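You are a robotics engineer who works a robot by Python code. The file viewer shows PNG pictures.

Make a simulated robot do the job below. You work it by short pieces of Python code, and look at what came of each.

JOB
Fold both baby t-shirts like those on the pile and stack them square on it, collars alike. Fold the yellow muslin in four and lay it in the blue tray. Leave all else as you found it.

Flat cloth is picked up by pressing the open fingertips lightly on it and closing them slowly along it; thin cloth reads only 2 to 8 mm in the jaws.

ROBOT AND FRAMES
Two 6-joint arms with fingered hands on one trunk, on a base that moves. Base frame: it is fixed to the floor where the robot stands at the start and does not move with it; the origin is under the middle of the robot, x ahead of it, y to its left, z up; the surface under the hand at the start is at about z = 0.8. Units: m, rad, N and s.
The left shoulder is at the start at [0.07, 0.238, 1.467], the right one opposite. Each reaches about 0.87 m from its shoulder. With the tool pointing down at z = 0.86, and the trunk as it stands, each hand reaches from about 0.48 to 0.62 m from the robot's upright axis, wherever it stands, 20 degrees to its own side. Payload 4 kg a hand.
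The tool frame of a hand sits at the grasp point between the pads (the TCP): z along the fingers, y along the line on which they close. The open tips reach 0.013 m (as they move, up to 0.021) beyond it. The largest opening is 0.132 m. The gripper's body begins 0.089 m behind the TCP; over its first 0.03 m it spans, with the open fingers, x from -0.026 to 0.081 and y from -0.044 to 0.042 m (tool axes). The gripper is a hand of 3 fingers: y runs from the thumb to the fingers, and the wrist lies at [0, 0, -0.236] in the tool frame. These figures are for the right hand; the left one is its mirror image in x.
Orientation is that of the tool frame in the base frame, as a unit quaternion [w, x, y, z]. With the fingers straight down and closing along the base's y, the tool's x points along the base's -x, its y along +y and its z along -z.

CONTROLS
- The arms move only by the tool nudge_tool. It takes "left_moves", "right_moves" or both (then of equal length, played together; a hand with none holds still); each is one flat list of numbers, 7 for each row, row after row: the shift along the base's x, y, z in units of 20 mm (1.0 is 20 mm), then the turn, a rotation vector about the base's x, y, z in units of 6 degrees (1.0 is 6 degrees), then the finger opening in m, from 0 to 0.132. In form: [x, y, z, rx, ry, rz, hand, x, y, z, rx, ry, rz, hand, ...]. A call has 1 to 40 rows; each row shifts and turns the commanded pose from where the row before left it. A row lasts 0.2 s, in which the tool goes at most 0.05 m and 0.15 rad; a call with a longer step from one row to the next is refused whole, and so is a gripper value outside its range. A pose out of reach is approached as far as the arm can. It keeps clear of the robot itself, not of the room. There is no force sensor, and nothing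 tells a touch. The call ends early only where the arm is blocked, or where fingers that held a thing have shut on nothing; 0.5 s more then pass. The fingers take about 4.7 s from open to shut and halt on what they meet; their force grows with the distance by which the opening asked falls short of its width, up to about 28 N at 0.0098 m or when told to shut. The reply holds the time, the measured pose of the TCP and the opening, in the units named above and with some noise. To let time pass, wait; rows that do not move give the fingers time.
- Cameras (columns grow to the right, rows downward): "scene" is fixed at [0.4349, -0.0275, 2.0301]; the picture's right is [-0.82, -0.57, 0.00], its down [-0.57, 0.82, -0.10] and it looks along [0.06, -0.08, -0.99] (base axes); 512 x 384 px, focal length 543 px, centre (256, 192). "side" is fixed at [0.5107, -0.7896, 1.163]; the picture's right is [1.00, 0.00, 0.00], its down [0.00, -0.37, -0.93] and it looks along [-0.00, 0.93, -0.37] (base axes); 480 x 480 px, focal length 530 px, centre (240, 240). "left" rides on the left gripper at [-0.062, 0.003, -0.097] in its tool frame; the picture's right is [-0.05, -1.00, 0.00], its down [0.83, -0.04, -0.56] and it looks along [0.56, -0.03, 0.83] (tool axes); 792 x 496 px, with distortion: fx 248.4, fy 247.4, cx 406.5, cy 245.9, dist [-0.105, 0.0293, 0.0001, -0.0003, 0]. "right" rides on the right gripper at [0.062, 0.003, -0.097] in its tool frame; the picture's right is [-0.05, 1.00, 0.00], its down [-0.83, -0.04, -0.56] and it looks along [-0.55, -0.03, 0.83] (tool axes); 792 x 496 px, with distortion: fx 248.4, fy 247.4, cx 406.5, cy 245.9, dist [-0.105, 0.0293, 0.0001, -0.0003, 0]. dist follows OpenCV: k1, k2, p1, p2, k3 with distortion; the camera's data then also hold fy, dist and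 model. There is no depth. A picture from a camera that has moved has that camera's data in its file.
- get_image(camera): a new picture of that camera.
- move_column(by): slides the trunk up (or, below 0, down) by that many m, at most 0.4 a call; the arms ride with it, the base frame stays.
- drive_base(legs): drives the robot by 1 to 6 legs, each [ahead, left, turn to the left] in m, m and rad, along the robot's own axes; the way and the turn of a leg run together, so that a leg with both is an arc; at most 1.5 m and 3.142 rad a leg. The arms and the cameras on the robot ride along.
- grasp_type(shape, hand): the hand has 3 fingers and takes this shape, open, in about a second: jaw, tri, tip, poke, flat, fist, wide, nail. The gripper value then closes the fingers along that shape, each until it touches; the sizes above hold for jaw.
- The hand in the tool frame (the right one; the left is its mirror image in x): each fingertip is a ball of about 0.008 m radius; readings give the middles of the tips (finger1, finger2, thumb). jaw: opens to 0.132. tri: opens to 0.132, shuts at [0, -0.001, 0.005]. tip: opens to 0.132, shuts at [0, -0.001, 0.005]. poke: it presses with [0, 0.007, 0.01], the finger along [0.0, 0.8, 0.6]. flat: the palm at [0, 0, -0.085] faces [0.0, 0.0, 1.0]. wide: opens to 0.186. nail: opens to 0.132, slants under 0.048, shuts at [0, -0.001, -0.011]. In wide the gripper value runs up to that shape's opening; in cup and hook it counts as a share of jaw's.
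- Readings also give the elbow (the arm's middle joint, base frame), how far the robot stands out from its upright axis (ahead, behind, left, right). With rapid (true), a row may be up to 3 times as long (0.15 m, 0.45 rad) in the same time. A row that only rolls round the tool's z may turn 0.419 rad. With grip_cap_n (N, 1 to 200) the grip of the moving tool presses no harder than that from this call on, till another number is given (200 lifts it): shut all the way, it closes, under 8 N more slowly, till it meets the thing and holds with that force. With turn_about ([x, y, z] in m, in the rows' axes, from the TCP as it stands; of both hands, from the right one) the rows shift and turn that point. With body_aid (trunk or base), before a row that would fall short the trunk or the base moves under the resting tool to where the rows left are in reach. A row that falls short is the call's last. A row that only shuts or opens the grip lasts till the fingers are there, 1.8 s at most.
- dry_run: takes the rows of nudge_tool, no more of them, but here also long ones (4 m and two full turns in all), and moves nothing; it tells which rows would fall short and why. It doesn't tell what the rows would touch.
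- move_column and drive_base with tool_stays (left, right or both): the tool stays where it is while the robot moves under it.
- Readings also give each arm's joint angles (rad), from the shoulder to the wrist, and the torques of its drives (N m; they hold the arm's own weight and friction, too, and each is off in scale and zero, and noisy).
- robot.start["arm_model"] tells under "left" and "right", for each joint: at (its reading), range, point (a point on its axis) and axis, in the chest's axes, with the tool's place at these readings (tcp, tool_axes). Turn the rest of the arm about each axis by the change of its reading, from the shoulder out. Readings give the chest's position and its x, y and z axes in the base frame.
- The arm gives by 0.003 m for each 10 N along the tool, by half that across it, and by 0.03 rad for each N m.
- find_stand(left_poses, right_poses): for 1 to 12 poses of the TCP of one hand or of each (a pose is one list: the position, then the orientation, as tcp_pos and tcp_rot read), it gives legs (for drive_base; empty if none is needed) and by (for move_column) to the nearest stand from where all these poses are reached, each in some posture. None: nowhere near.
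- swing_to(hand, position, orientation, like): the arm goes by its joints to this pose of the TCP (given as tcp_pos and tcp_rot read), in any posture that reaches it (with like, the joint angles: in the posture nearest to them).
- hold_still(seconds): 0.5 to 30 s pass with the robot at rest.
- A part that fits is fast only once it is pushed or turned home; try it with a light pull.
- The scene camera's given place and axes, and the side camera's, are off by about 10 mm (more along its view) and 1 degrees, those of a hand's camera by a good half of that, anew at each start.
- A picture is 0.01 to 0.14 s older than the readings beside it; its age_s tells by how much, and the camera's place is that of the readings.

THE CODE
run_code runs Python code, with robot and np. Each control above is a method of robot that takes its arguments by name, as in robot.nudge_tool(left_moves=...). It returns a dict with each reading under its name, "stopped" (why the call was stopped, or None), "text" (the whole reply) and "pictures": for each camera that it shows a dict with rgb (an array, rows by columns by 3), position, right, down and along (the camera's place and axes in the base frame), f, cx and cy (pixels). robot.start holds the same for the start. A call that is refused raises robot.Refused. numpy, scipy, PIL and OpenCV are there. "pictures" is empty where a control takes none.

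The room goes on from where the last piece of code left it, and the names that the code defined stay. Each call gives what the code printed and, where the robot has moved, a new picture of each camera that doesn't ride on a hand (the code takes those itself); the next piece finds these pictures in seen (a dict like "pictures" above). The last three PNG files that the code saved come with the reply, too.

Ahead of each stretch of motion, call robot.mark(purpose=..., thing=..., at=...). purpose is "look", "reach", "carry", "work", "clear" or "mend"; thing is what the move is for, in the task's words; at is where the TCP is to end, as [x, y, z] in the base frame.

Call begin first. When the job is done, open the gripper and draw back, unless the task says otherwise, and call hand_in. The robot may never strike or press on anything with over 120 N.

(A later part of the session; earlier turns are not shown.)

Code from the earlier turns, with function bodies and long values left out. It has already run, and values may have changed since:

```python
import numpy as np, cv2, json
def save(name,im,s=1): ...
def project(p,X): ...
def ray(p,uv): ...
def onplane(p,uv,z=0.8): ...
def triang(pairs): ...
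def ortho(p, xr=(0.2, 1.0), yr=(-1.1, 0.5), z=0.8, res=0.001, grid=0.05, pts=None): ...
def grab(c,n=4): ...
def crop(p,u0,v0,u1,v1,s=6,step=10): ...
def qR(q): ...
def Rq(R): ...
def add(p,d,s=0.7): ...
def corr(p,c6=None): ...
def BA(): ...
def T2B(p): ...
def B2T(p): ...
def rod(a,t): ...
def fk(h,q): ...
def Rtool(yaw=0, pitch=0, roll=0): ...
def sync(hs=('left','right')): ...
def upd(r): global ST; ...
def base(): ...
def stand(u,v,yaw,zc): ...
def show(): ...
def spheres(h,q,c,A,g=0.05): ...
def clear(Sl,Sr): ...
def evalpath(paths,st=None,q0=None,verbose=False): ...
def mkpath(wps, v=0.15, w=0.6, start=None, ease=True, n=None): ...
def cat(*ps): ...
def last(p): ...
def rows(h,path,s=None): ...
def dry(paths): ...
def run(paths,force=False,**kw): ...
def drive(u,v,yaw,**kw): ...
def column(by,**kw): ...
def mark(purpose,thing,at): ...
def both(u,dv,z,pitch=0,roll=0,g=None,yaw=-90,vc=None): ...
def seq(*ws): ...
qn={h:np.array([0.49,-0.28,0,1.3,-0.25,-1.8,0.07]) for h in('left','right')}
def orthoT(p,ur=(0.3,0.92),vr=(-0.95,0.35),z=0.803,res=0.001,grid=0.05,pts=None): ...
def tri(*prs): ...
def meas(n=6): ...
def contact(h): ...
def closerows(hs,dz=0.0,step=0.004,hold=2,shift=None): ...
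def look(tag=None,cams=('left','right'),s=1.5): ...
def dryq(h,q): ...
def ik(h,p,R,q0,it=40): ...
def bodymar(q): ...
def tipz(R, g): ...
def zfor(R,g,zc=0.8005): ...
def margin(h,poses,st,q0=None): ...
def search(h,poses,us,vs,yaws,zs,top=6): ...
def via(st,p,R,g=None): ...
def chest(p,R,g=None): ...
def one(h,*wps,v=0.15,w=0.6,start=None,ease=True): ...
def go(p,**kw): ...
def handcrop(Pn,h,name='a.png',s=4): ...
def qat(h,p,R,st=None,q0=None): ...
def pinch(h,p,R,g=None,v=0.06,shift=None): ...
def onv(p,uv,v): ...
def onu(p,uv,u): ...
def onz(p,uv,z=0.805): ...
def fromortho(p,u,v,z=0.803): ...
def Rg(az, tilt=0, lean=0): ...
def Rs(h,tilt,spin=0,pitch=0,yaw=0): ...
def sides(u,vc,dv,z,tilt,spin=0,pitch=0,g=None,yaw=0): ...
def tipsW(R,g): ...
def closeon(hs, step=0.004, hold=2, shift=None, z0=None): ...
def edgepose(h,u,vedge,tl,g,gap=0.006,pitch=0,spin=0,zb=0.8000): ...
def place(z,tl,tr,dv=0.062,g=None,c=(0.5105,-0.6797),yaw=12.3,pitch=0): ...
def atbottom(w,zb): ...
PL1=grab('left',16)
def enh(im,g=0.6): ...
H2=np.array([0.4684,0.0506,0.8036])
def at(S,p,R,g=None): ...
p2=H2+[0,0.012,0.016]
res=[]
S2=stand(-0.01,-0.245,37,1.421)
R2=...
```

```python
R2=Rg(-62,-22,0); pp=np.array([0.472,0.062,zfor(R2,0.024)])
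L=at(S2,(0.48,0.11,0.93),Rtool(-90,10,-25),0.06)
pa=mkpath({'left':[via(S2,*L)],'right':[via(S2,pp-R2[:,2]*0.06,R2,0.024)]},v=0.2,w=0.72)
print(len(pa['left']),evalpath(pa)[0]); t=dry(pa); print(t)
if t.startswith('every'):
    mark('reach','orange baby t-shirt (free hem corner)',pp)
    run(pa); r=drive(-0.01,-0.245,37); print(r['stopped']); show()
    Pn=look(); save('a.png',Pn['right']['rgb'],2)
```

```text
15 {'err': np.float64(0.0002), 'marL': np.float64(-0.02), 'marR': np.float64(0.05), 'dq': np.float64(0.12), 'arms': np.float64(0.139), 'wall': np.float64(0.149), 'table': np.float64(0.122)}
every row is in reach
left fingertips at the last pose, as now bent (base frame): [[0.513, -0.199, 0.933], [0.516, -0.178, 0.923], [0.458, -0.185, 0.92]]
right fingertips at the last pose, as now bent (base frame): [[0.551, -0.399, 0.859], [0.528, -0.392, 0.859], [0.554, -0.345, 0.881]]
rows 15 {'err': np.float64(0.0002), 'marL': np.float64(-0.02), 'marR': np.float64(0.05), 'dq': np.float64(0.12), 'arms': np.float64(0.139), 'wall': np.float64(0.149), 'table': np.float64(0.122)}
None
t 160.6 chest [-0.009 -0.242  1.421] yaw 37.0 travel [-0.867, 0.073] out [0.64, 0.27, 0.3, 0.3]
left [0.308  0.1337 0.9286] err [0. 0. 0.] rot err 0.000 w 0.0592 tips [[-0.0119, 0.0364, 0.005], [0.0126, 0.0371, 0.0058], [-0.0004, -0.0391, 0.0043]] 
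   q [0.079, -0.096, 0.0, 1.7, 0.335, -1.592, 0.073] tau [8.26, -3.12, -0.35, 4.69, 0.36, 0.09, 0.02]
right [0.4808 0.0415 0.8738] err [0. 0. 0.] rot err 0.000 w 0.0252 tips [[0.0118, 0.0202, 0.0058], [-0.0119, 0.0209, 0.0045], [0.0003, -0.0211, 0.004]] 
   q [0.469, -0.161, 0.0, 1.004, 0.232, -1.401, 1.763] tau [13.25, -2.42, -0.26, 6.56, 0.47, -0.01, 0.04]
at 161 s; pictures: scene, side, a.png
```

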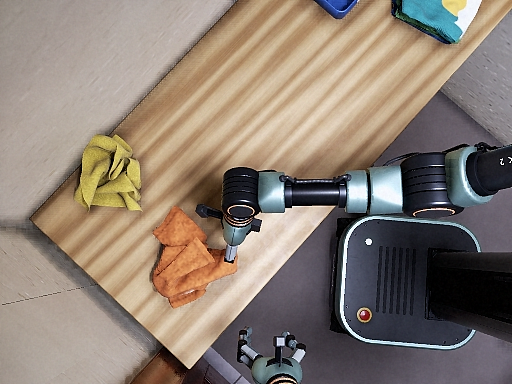

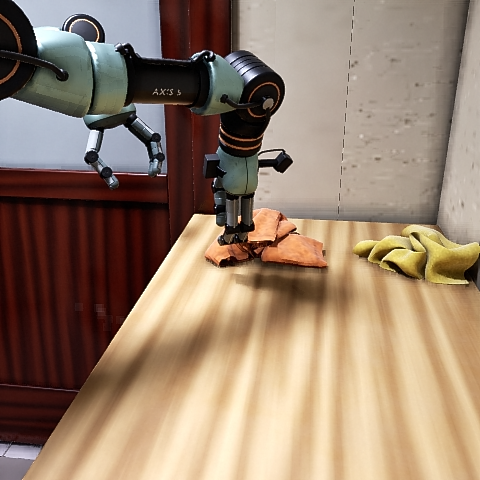

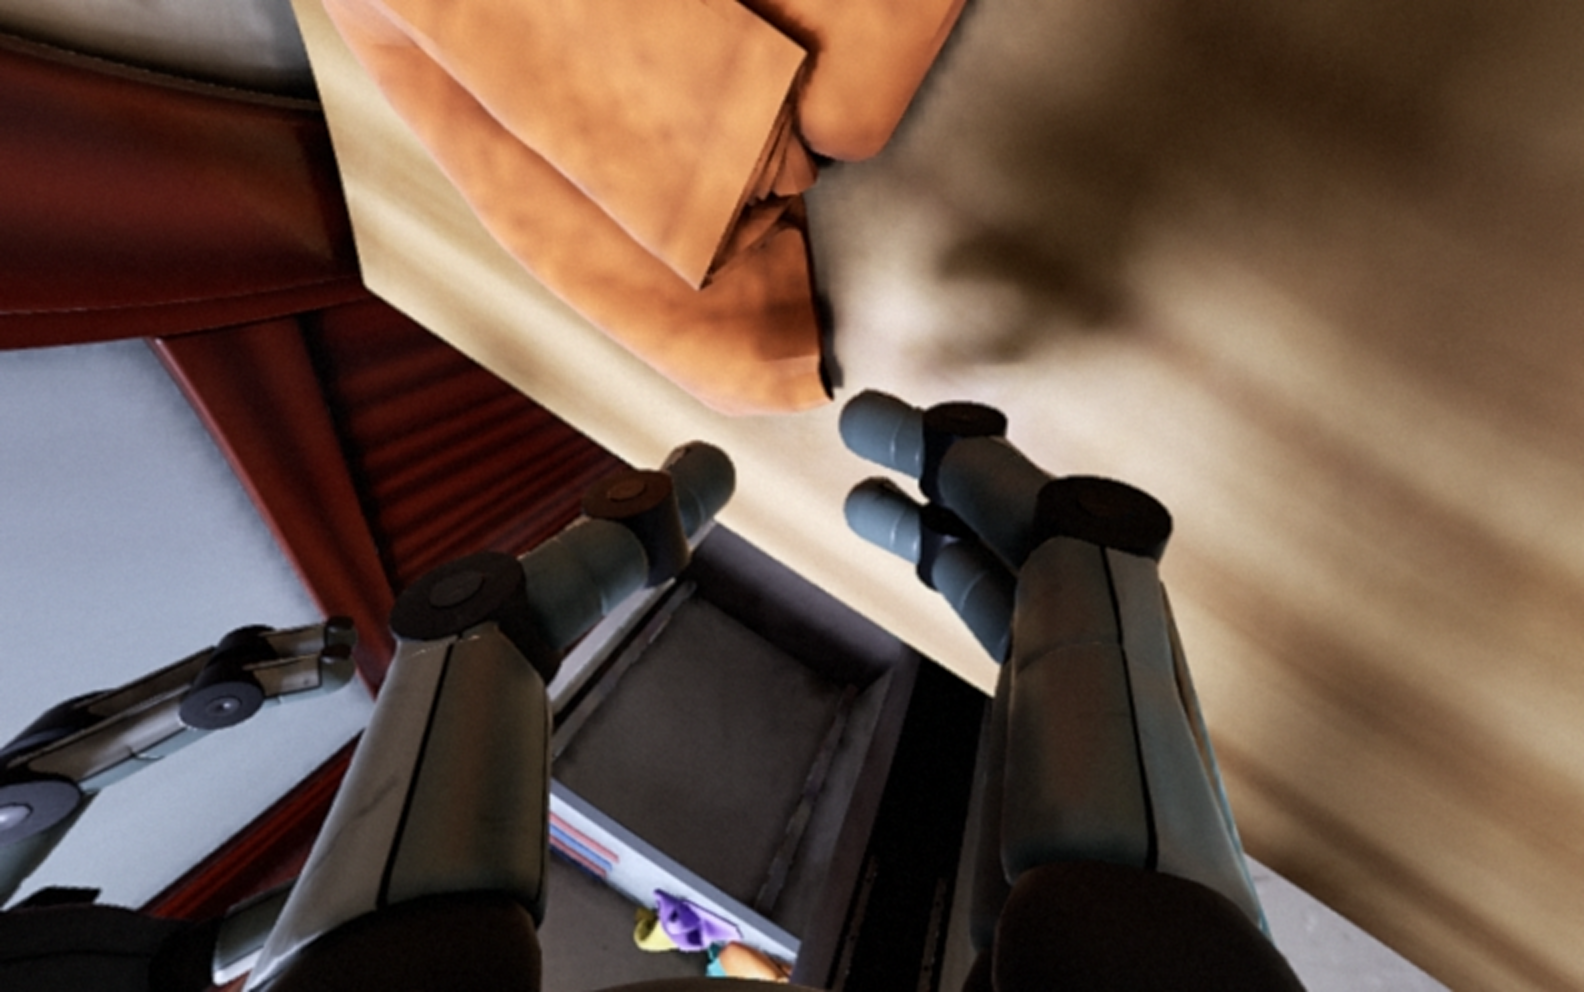

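```python
PR2=grab('right',6)
print(tri((PR2,(416,199.5)),(PL1,(312,42))))
def overlay(p,pts,box,s=8):
    im=crop(p,*box,s=s,step=10)
    for X,col in pts:
        uv=project(corr(p),T2B(X)); d=np.linalg.norm(T2B(X)-p['position']); r=int(0.008/d*p['f']*s)
        cv2.circle(im,(int((uv[0]-box[0])*s),int((uv[1]-box[1])*s)),r,col,1,cv2.LINE_AA)
    return im
R2=Rg(-60,-20,0); pp=np.array([0.4715,0.0645,zfor(R2,0.024)])
T=pp+tipsW(R2,0.024); print(T)
save('a.png',overlay(PR2,[(T[0],(0,0,255)),(T[1],(0,0,255)),(T[2],(0,255,0))],(340,130,460,240)))
save('b.png',overlay(PL1,[(T[0],(0,0,255)),(T[1],(0,0,255)),(T[2],(0,255,0))],(280,0,400,110)))
```

```text
(array([0.4686, 0.049 , 0.8082]), array([0.0004, 0.0004]))
[[0.49043418 0.05570504 0.8085    ]
 [0.46964957 0.04370504 0.8085    ]
 [0.46094919 0.08277454 0.82346252]]
at 161 s; pictures: a.png, b.png
```

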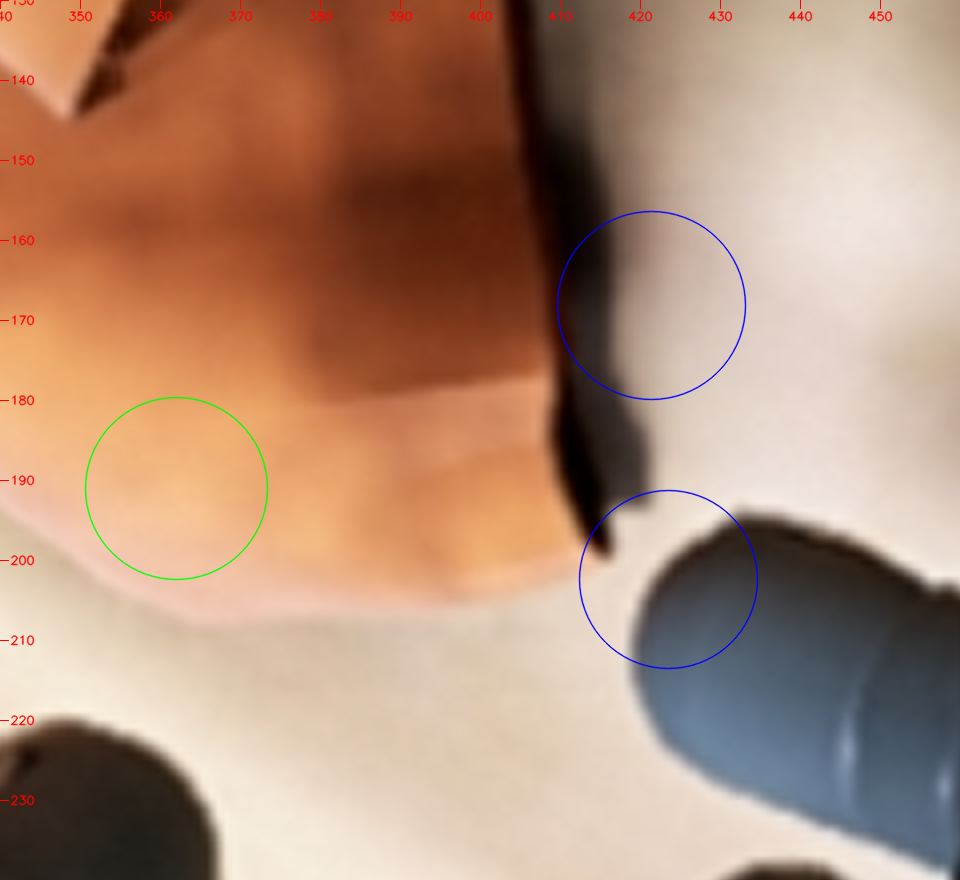

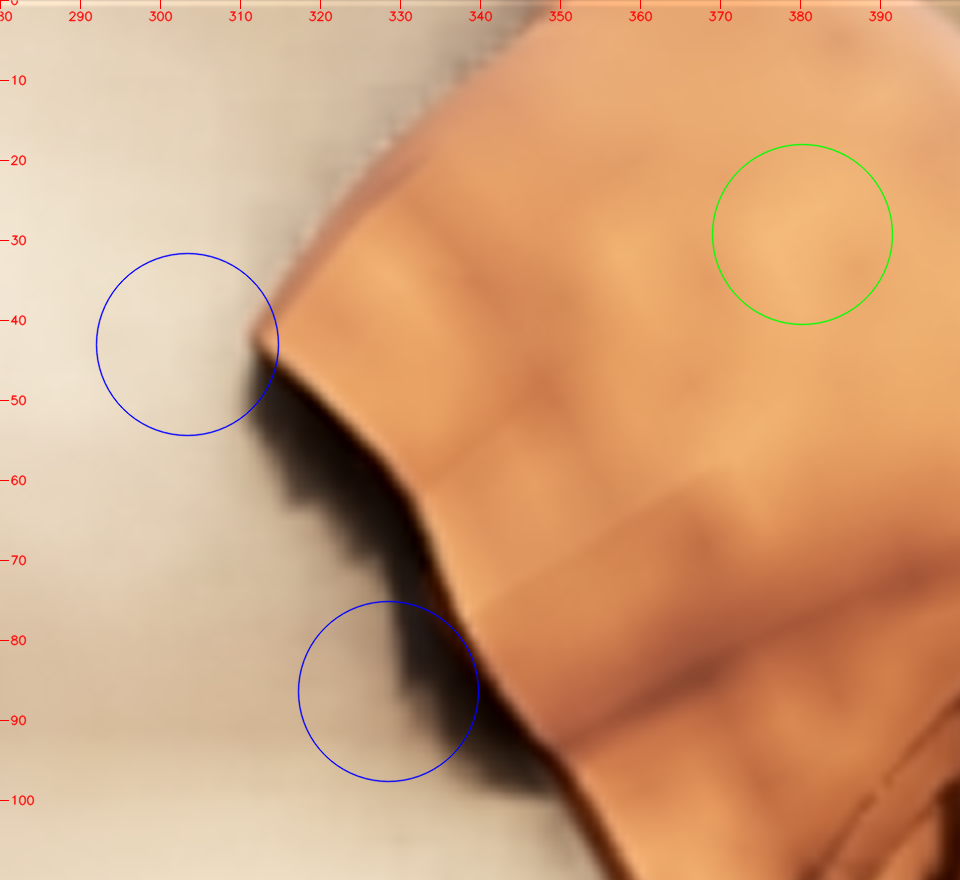

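```python
pp=pp+[0.0035,-0.001,0]
go(one('right',(pp,R2,0.024),v=0.08)); show()
go(closeon(['right'],shift={'right':(-0.001,0.0015,0)})); show()
Pn=look(); save('a.png',crop(Pn['right'],300,100,540,330,s=4,step=20)); save('b.png',crop(Pn['side'],190,190,340,290,s=6,step=20))
```

```text
rows 5 {'err': np.float64(0.0001), 'marL': np.float64(1.0), 'marR': np.float64(0.05), 'dq': np.float64(0.15), 'arms': np.float64(0.137), 'wall': np.float64(0.072), 'table': np.float64(0.069)}
t 162.1 chest [-0.008 -0.243  1.421] yaw 37.0 travel [-0.867, 0.073] out [0.66, 0.27, 0.3, 0.3]
left [0.3088 0.1326 0.9287] err [ 0.8 -1.1  0.1] rot err 0.003 w 0.0592 tips [[-0.0119, 0.0364, 0.005], [0.0126, 0.0371, 0.0058], [-0.0004, -0.0391, 0.0043]] 
   q [0.077, -0.096, 0.0, 1.702, 0.333, -1.592, 0.073] tau [7.99, -1.65, -0.26, 4.37, 0.47, 0.11, 0.03]
right [0.4756 0.0627 0.82  ] err [ 0.6 -0.8 -0. ] rot err 0.005 w 0.0252 tips [[0.0118, 0.0202, 0.0058], [-0.0119, 0.0209, 0.0045], [0.0003, -0.0211, 0.004]] 
   q [0.646, -0.182, 0.0, 0.534, 0.222, -1.115, 1.709] tau [13.82, -3.94, -0.25, 5.47, 0.28, 0.01, 0.1]
rows 8 {'err': np.float64(0.0001), 'marL': np.float64(1.0), 'marR': np.float64(0.09), 'dq': np.float64(0.01), 'arms': np.float64(0.137), 'wall': np.float64(0.073), 'table': np.float64(0.065)}
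t 165.2 chest [-0.008 -0.243  1.421] yaw 37.0 travel [-0.867, 0.073] out [0.66, 0.27, 0.3, 0.3]
left [0.3089 0.1328 0.9286] err [ 0.9 -0.9  0. ] rot err 0.003 w 0.0592 tips [[-0.0119, 0.0364, 0.005], [0.0126, 0.0371, 0.0058], [-0.0004, -0.0391, 0.0043]] 
   q [0.077, -0.096, 0.0, 1.702, 0.333, -1.592, 0.073] tau [7.86, -1.96, -0.24, 4.53, 0.48, 0.08, 0.06]
right [0.475  0.064  0.8156] err [ 1.  -1.  -0.3] rot err 0.005 w 0.0025 tips [[0.0126, 0.0034, 0.0016], [-0.0119, 0.0048, 0.0016], [-0.0004, -0.0012, 0.0002]] 
   q [0.667, -0.182, 0.0, 0.482, 0.229, -1.084, 1.702] tau [14.99, -3.79, -0.36, 5.61, 0.19, -0.04, 0.1]
at 165 s; pictures: scene, side, a.png, b.png
```

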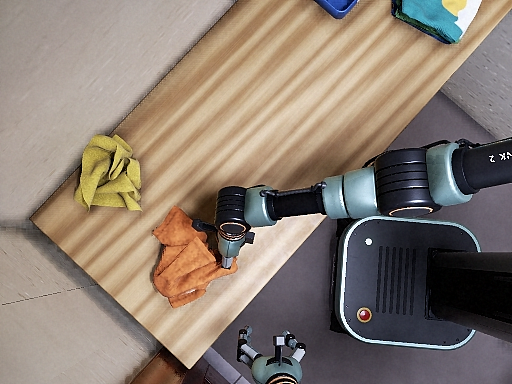

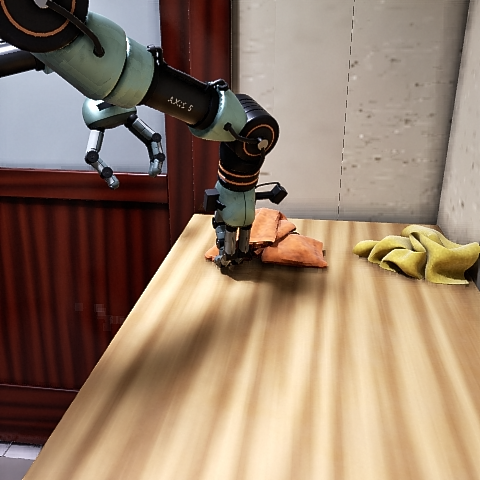

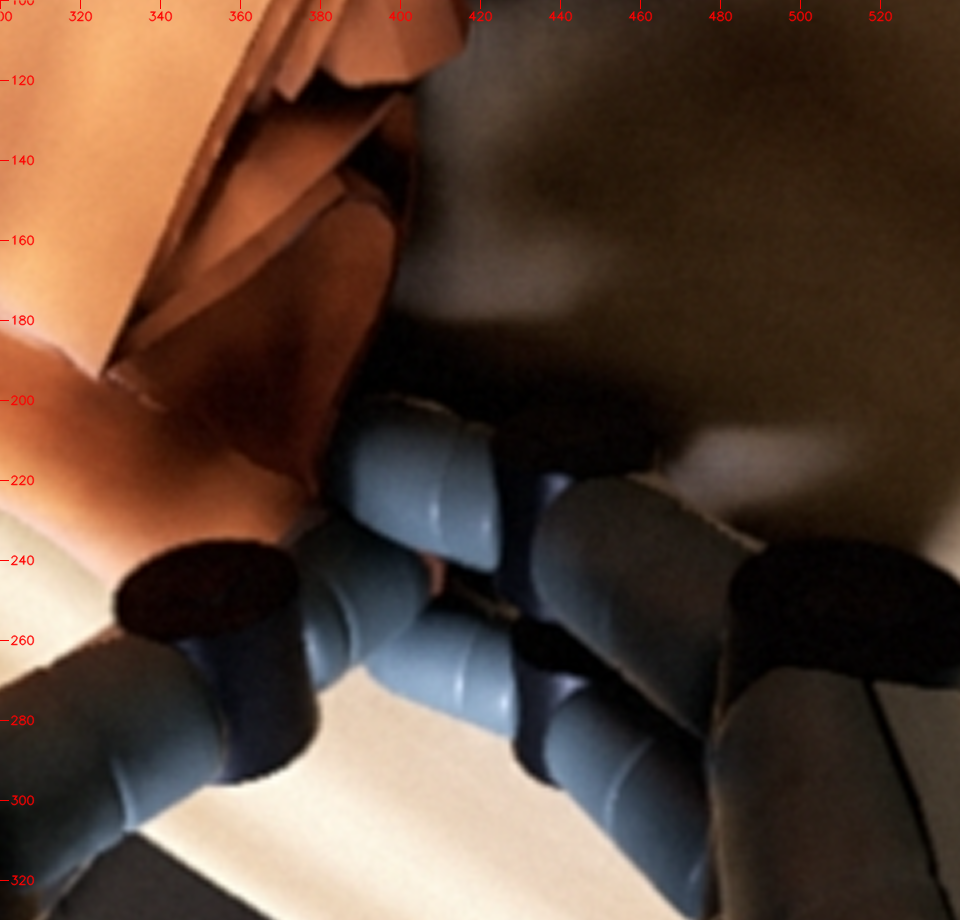

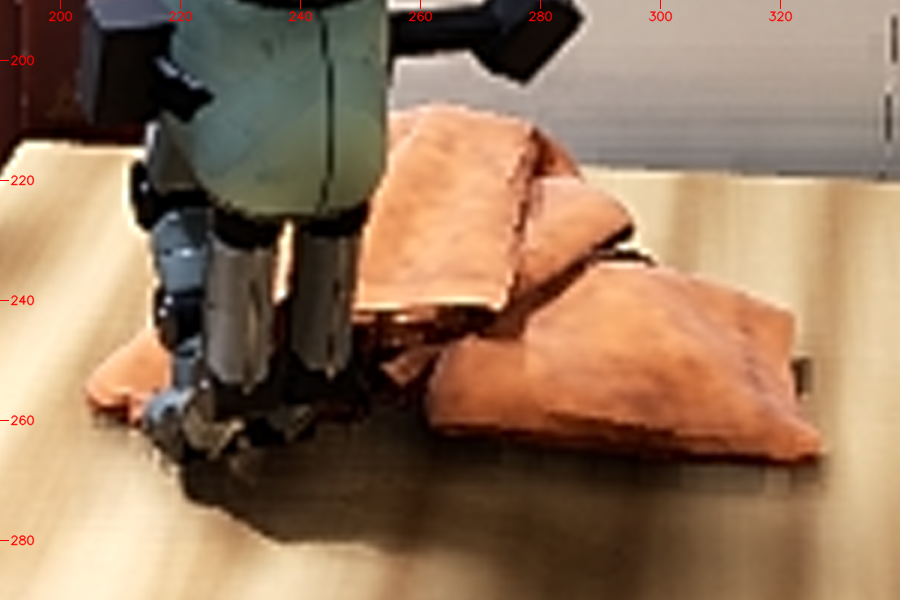

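```python
Wtop=at(S2,(0.55,-0.08,1.12),Rtool(-90,10,35),0)
mark('carry','orange baby t-shirt',(0.55,-0.325,1.12))
go(one('right',((0.476,0.062,0.87),Rg(-52,-20,0),0),v=0.08)); show()
Pn=look(); save('a.png',crop(Pn['right'],280,80,560,350,s=3.5,step=20)); save('b.png',crop(Pn['side'],190,170,340,290,s=6,step=20))
```

```text
rows 5 {'err': np.float64(0.0001), 'marL': np.float64(1.0), 'marR': np.float64(0.06), 'dq': np.float64(0.11), 'arms': np.float64(0.131), 'wall': np.float64(0.073), 'table': np.float64(0.071)}
t 166.7 chest [-0.008 -0.242  1.421] yaw 37.0 travel [-0.867, 0.073] out [0.66, 0.27, 0.3, 0.3]
left [0.3089 0.1329 0.9286] err [ 0.9 -0.8  0. ] rot err 0.003 w 0.0592 tips [[-0.0119, 0.0364, 0.005], [0.0126, 0.0371, 0.0058], [-0.0004, -0.0391, 0.0043]] 
   q [0.077, -0.096, 0.0, 1.702, 0.333, -1.592, 0.073] tau [7.87, -2.04, 0.02, 4.2, 0.43, 0.13, 0.06]
right [0.4767 0.0609 0.8706] err [ 0.7 -1.1  0.6] rot err 0.008 w 0.0023 tips [[0.0117, 0.0035, 0.0031], [-0.0119, 0.0048, 0.0016], [-0.0004, -0.0012, 0.0002]] 
   q [0.583, -0.195, 0.0, 0.813, 0.187, -1.372, 1.63] tau [13.9, -3.47, -0.42, 6.16, 0.43, -0.08, 0.08]
at 167 s; pictures: scene, side, a.png, b.png
```

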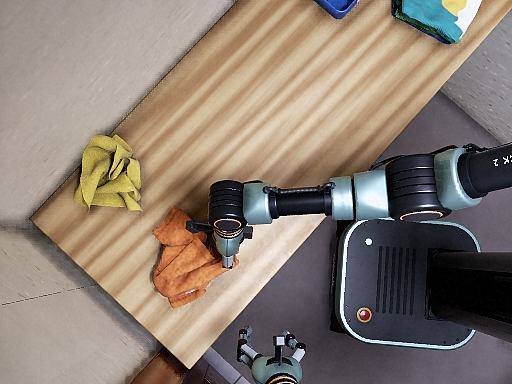

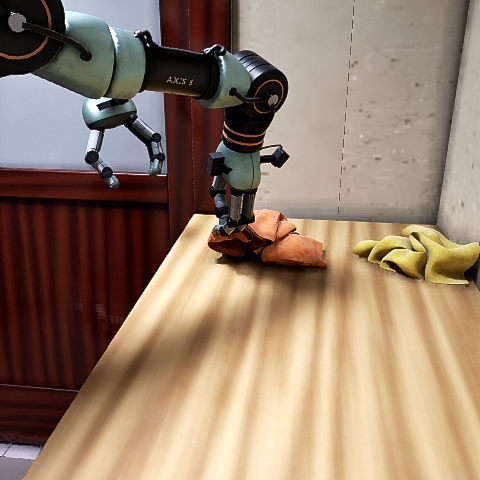

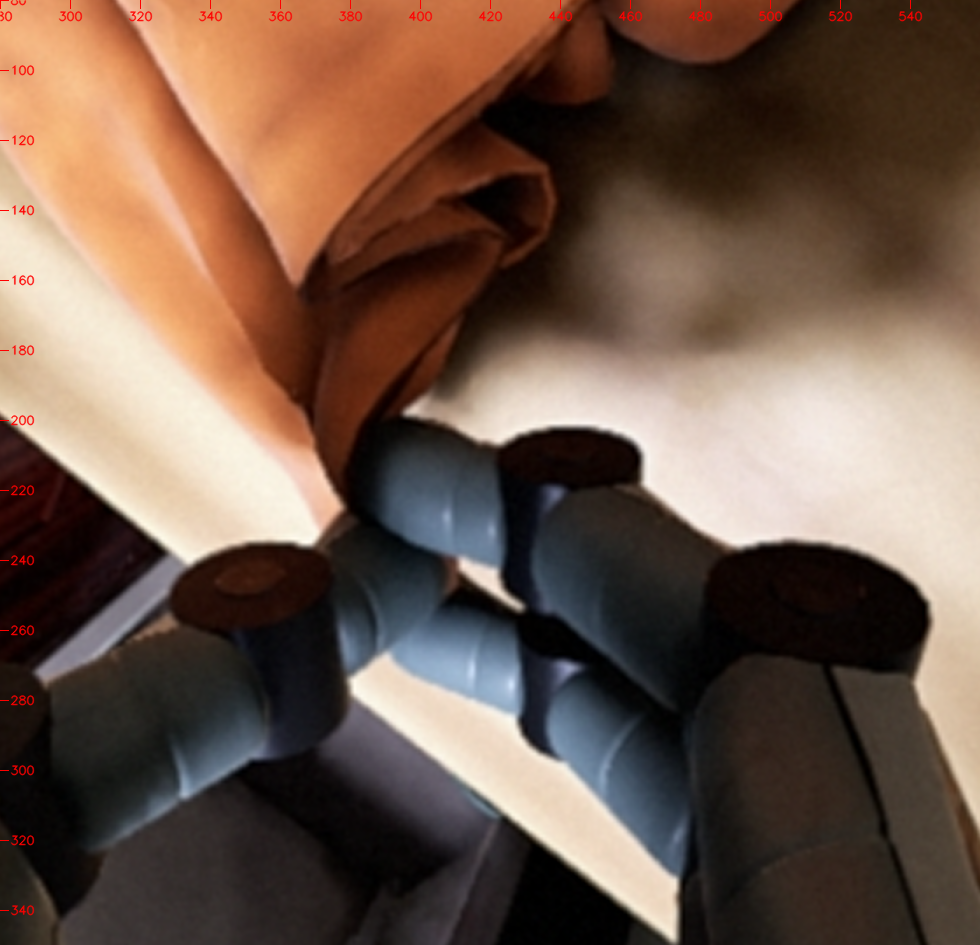

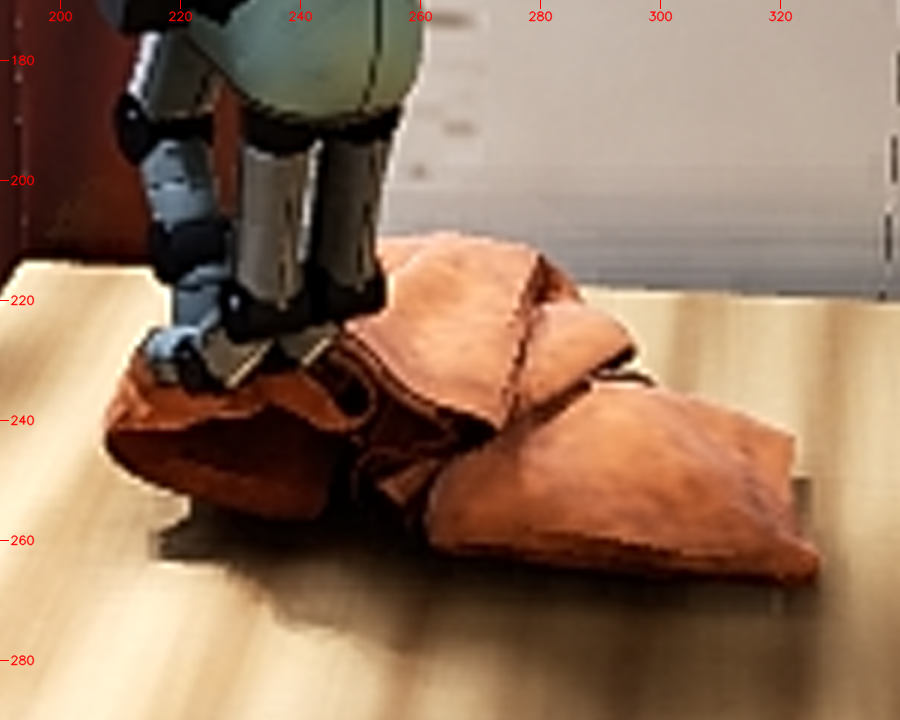

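```python
Sn=base()
Wtop=at(Sn,(0.56,-0.07,1.16),Rtool(-90,14,40),0)
pa=one('right',((0.485,0.07,1.0),Rg(-10,-5,15),0),Wtop,v=0.15,w=0.6)
print(len(pa['right']),evalpath(pa)[0]); t=dry(pa); print(t)
if t.startswith('every'):
    run(pa); show()
    Pn=look()
```

```text
15 {'err': np.float64(0.0001), 'marL': np.float64(1.0), 'marR': np.float64(-0.1), 'dq': np.float64(0.13), 'arms': np.float64(0.126), 'wall': np.float64(0.073), 'table': np.float64(0.128)}
right hand would fall short: row 4, 5, 6, 7, 8, 9, 10, 11, 12, 13, 14, 15 (row 4: the arm would meet the robot's body; short by 0.019 m and 0.122 rad; another posture of the arm reaches the last pose; with body_aid the robot looks for a place from which the rows are in reach)
right fingertips at the last pose, as now bent (base frame): [[0.484, -0.006, 1.164], [0.495, -0.022, 1.15], [0.484, -0.018, 1.158]]
at 167 s; pictures: scene, side
```

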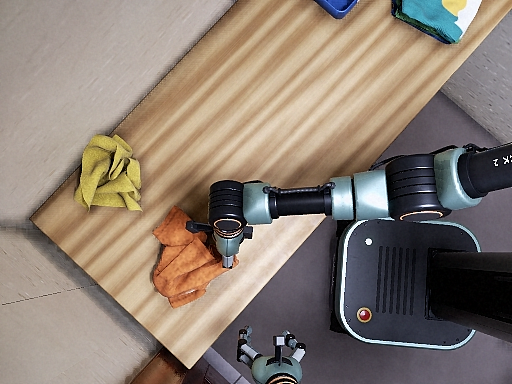

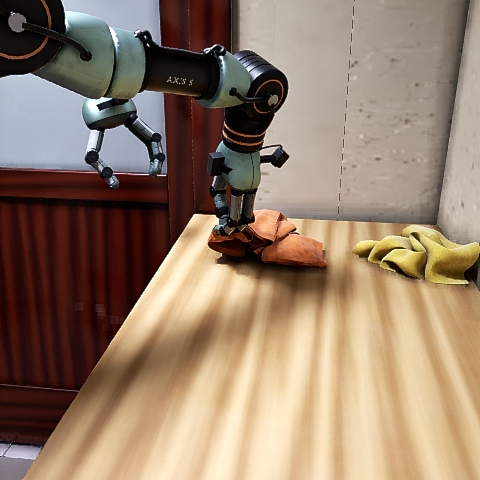

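```python
pa=one('right',Wtop,v=0.15,w=0.6)
print(len(pa['right']),evalpath(pa)[0]); t=dry(pa); print(t)
if t.startswith('every'):
    run(pa); show()
    Pn=look()
```

```text
14 {'err': np.float64(0.0), 'marL': np.float64(1.0), 'marR': np.float64(-0.03), 'dq': np.float64(0.16), 'arms': np.float64(0.129), 'wall': np.float64(0.073), 'table': np.float64(0.13)}
right hand would fall short: row 4, 5, 6, 7, 8, 9, 10, 11, 12, 13, 14 (row 4: the arm would meet the robot's body; short by 0.021 m and 0.105 rad; another posture of the arm reaches the last pose; with body_aid the robot looks for a place from which the rows are in reach)
right fingertips at the last pose, as now bent (base frame): [[0.484, -0.006, 1.165], [0.495, -0.022, 1.15], [0.484, -0.018, 1.158]]
at 167 s; pictures: scene, side
```

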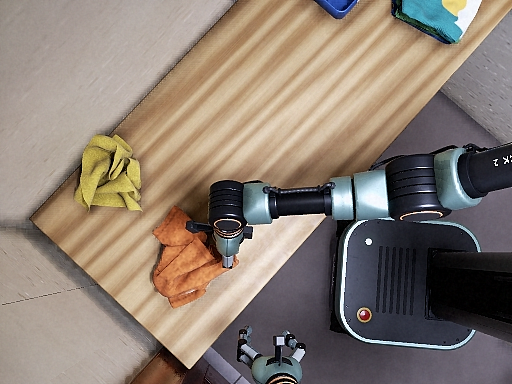

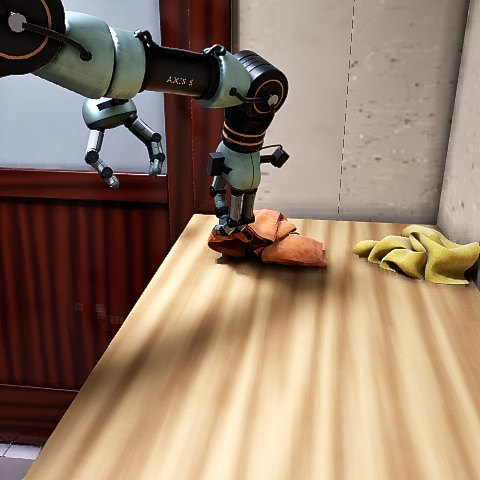

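```python
Wtop=at(Sn,(0.56,-0.08,1.16),Rtool(-90,12,42),0)
Wm=at(Sn,(0.565,-0.075,0.97),Rtool(-145,3,36),0)
pa=one('right',Wm,Wtop,v=0.15,w=0.6)
print(len(pa['right']),evalpath(pa)[0]); t=dry(pa); print(t)
if t.startswith('every'):
    run(pa); show()
    Pn=look()
```

```text
15 {'err': np.float64(0.0), 'marL': np.float64(1.0), 'marR': np.float64(0.06), 'dq': np.float64(0.12), 'arms': np.float64(0.133), 'wall': np.float64(0.073), 'table': np.float64(0.126)}
every row is in reach
right fingertips at the last pose, as now bent (base frame): [[0.489, -0.015, 1.165], [0.5, -0.03, 1.15], [0.489, -0.026, 1.158]]
rows 15 {'err': np.float64(0.0), 'marL': np.float64(1.0), 'marR': np.float64(0.06), 'dq': np.float64(0.12), 'arms': np.float64(0.133), 'wall': np.float64(0.073), 'table': np.float64(0.126)}
t 170.8 chest [-0.008 -0.243  1.421] yaw 37.0 travel [-0.867, 0.073] out [0.61, 0.27, 0.3, 0.29]
left [0.309  0.1326 0.9287] err [ 1.  -1.1  0.1] rot err 0.003 w 0.0592 tips [[-0.0119, 0.0364, 0.005], [0.0126, 0.0371, 0.0058], [-0.0004, -0.0391, 0.0043]] 
   q [0.077, -0.096, 0.0, 1.702, 0.333, -1.592, 0.073] tau [7.66, -2.31, -0.33, 4.42, 0.43, 0.1, 0.01]
right [0.4898 0.0317 1.1588] err [-0.1 -0.8  0.2] rot err 0.005 w 0.0008 tips [[0.0124, 0.0017, 0.0027], [-0.0112, 0.0035, 0.0026], [-0.0001, -0.0013, -0.0004]] 
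   q [0.506, -0.009, 0.0, 1.751, 0.749, -1.876, 0.463] tau [13.41, -1.32, -0.35, 5.32, 0.49, 0.5, 0.04]
at 175 s; pictures: scene, side, a.png
```

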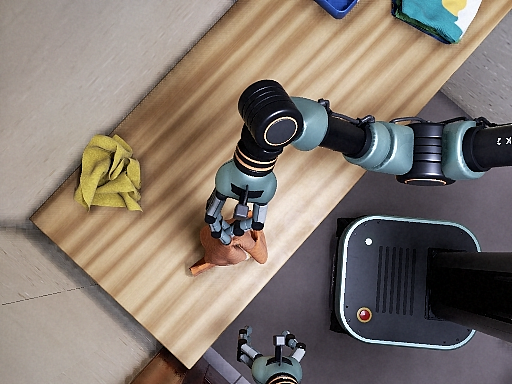

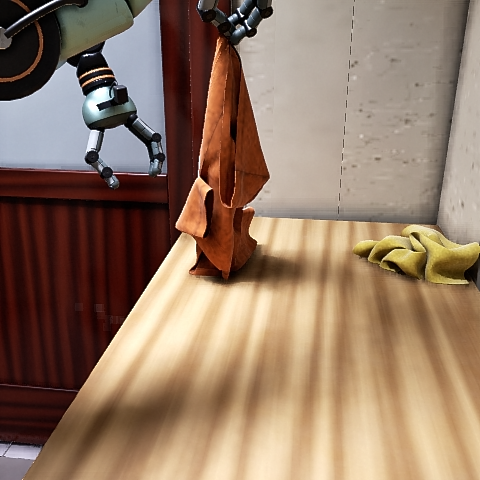

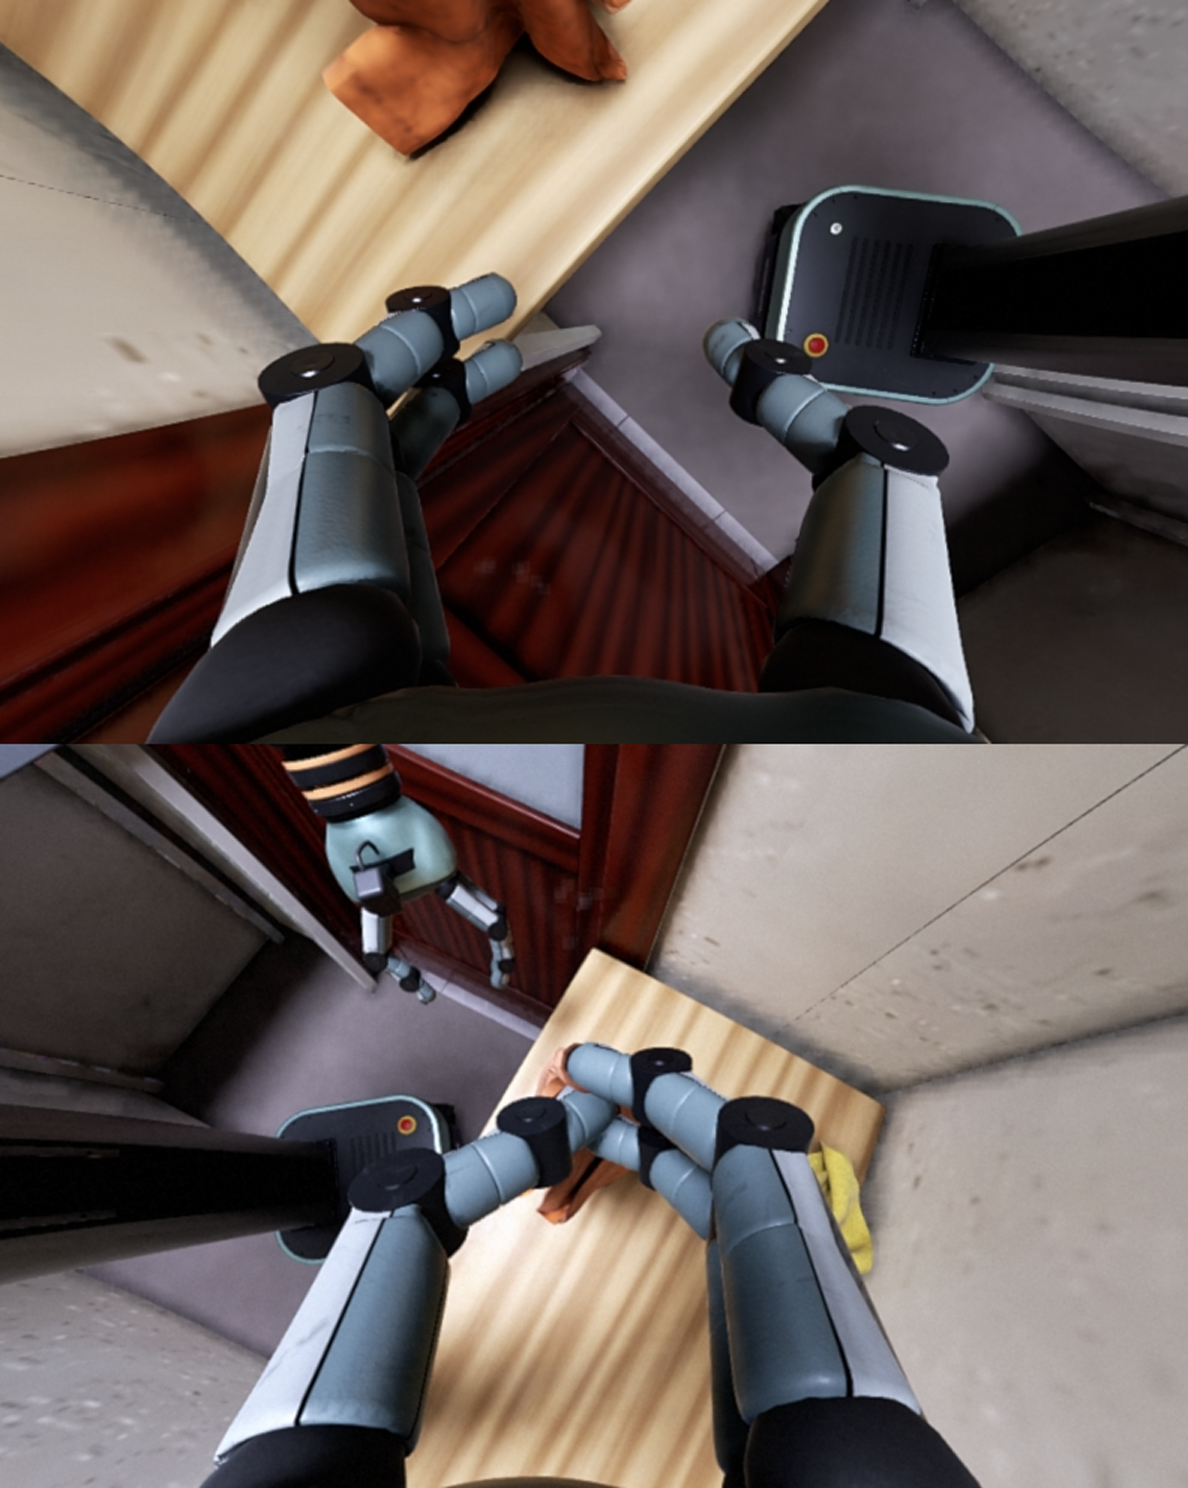

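```python
r=drive(-0.01,-0.245,0); print(r['stopped']); show()
Pn=look(); save('b.png',Pn['side']['rgb'],2); save('c.png',orthoT(Pn['scene'],(0.35,0.75),(-0.5,-0.1),0.87,0.0005,0.05))
```

```text
None
t 180.0 chest [-0.007 -0.244  1.421] yaw 0.3 travel [-0.867, 0.073] out [0.61, 0.26, 0.3, 0.29]
left [ 0.4715 -0.1323  0.9286] err [0. 0. 0.] rot err 0.000 w 0.0592 tips [[-0.0119, 0.0364, 0.005], [0.0126, 0.0371, 0.0058], [-0.0004, -0.0391, 0.0043]] 
   q [0.079, -0.096, 0.0, 1.702, 0.333, -1.592, 0.073] tau [7.52, -1.4, -0.02, 4.25, 0.54, 0.12, 0.06]
right [ 0.5566 -0.3211  1.1585] err [0. 0. 0.] rot err 0.000 w 0.0 tips [[0.0119, 0.0014, 0.0028], [-0.0113, 0.0031, 0.0026], [-0.0001, -0.0013, -0.0004]] 
   q [0.506, -0.009, 0.0, 1.749, 0.75, -1.876, 0.461] tau [13.83, -1.27, -0.3, 5.68, 0.49, 0.36, 0.08]
at 184 s; pictures: scene, side, a.png, b.png, c.png
```

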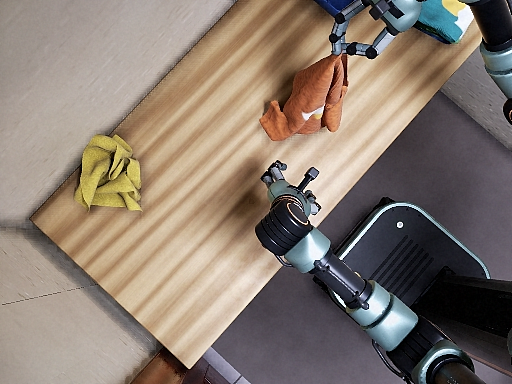

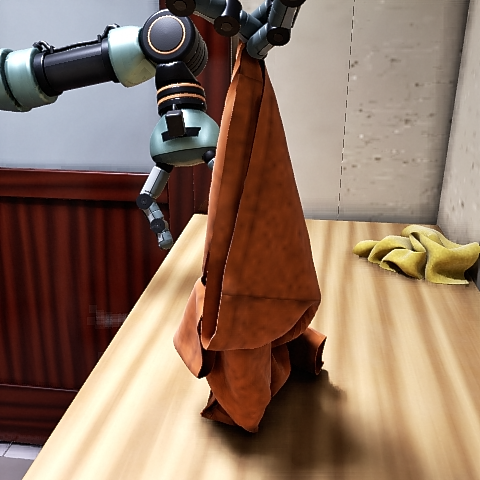

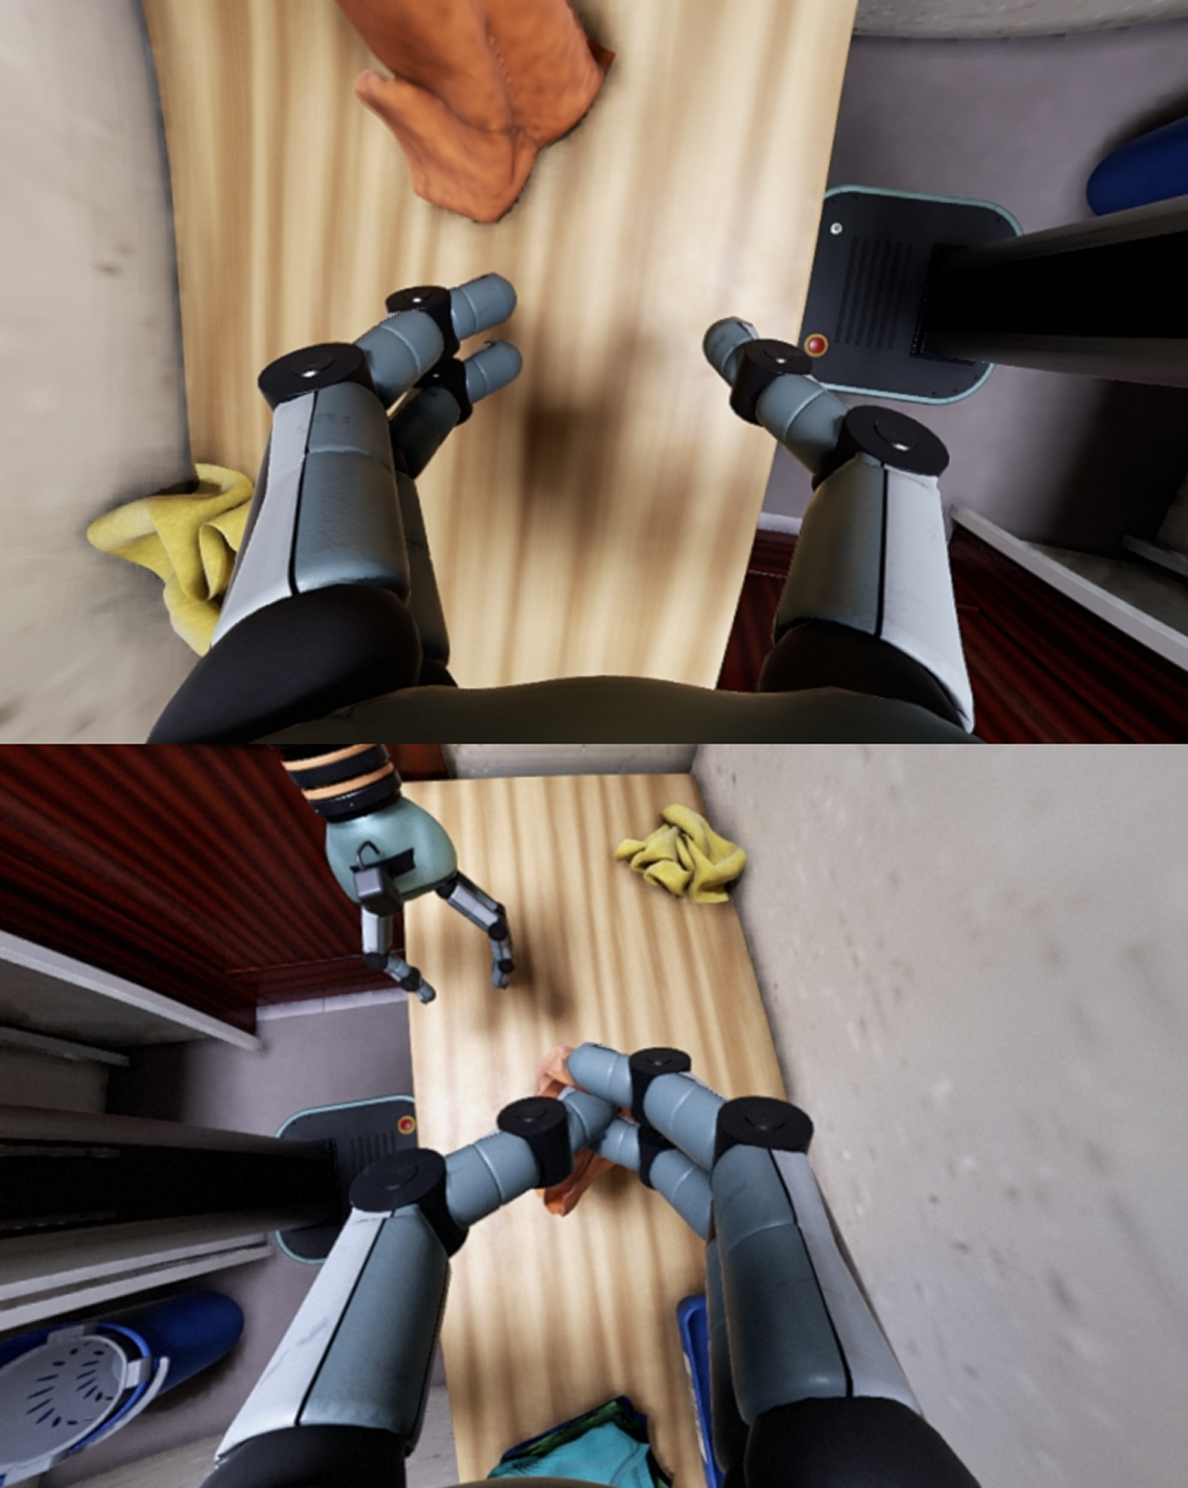

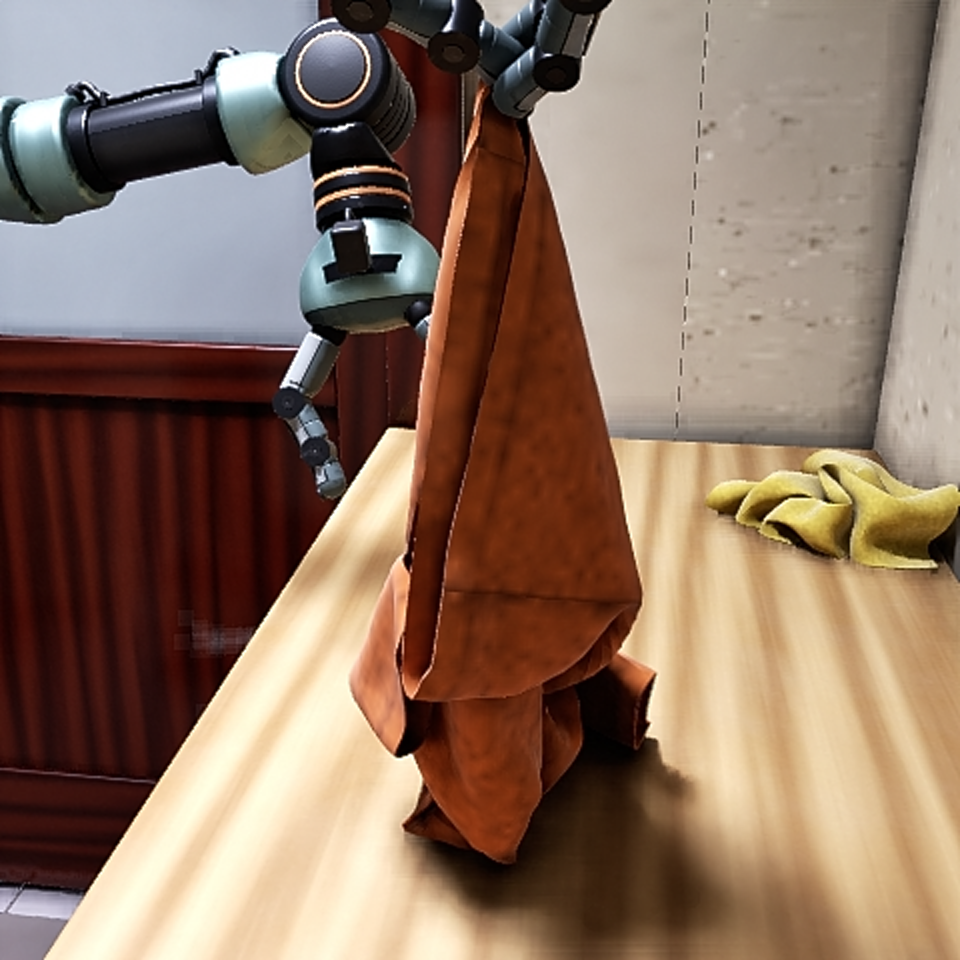

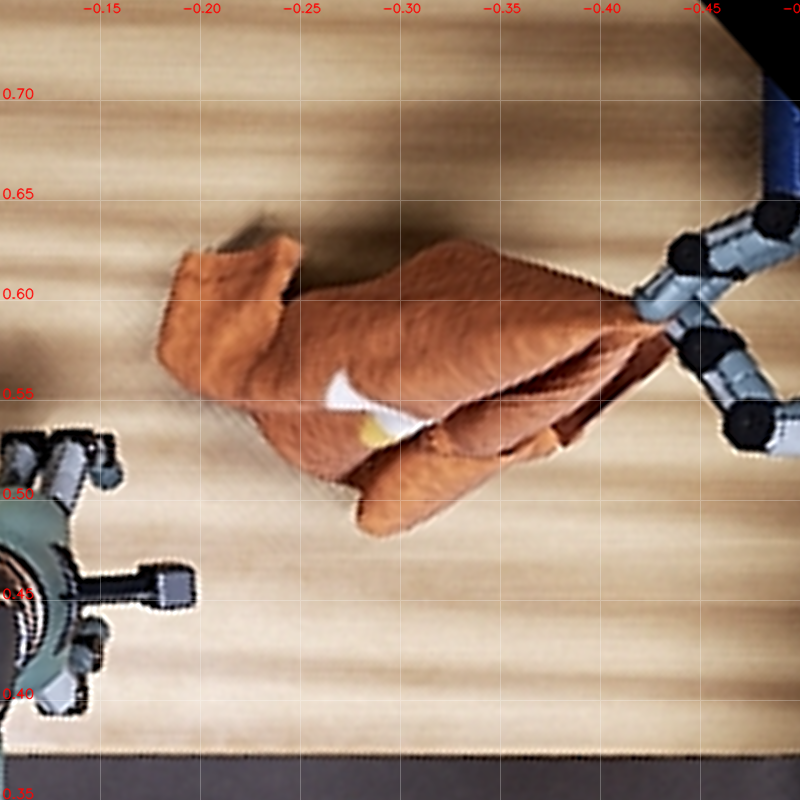

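```python
Pd=grab('side',16); Ps=grab('scene',16); PR3=grab('right',6)
save('a.png',enh(crop(Pd,195,10,305,150,s=8,step=10),0.6))
save('b.png',enh(crop(Pd,165,255,335,440,s=6,step=10),0.6))
save('c.png',enh(crop(Ps,255,30,365,150,s=9,step=10),0.7))
```

```text
at 203 s; pictures: a.png, b.png, c.png
```

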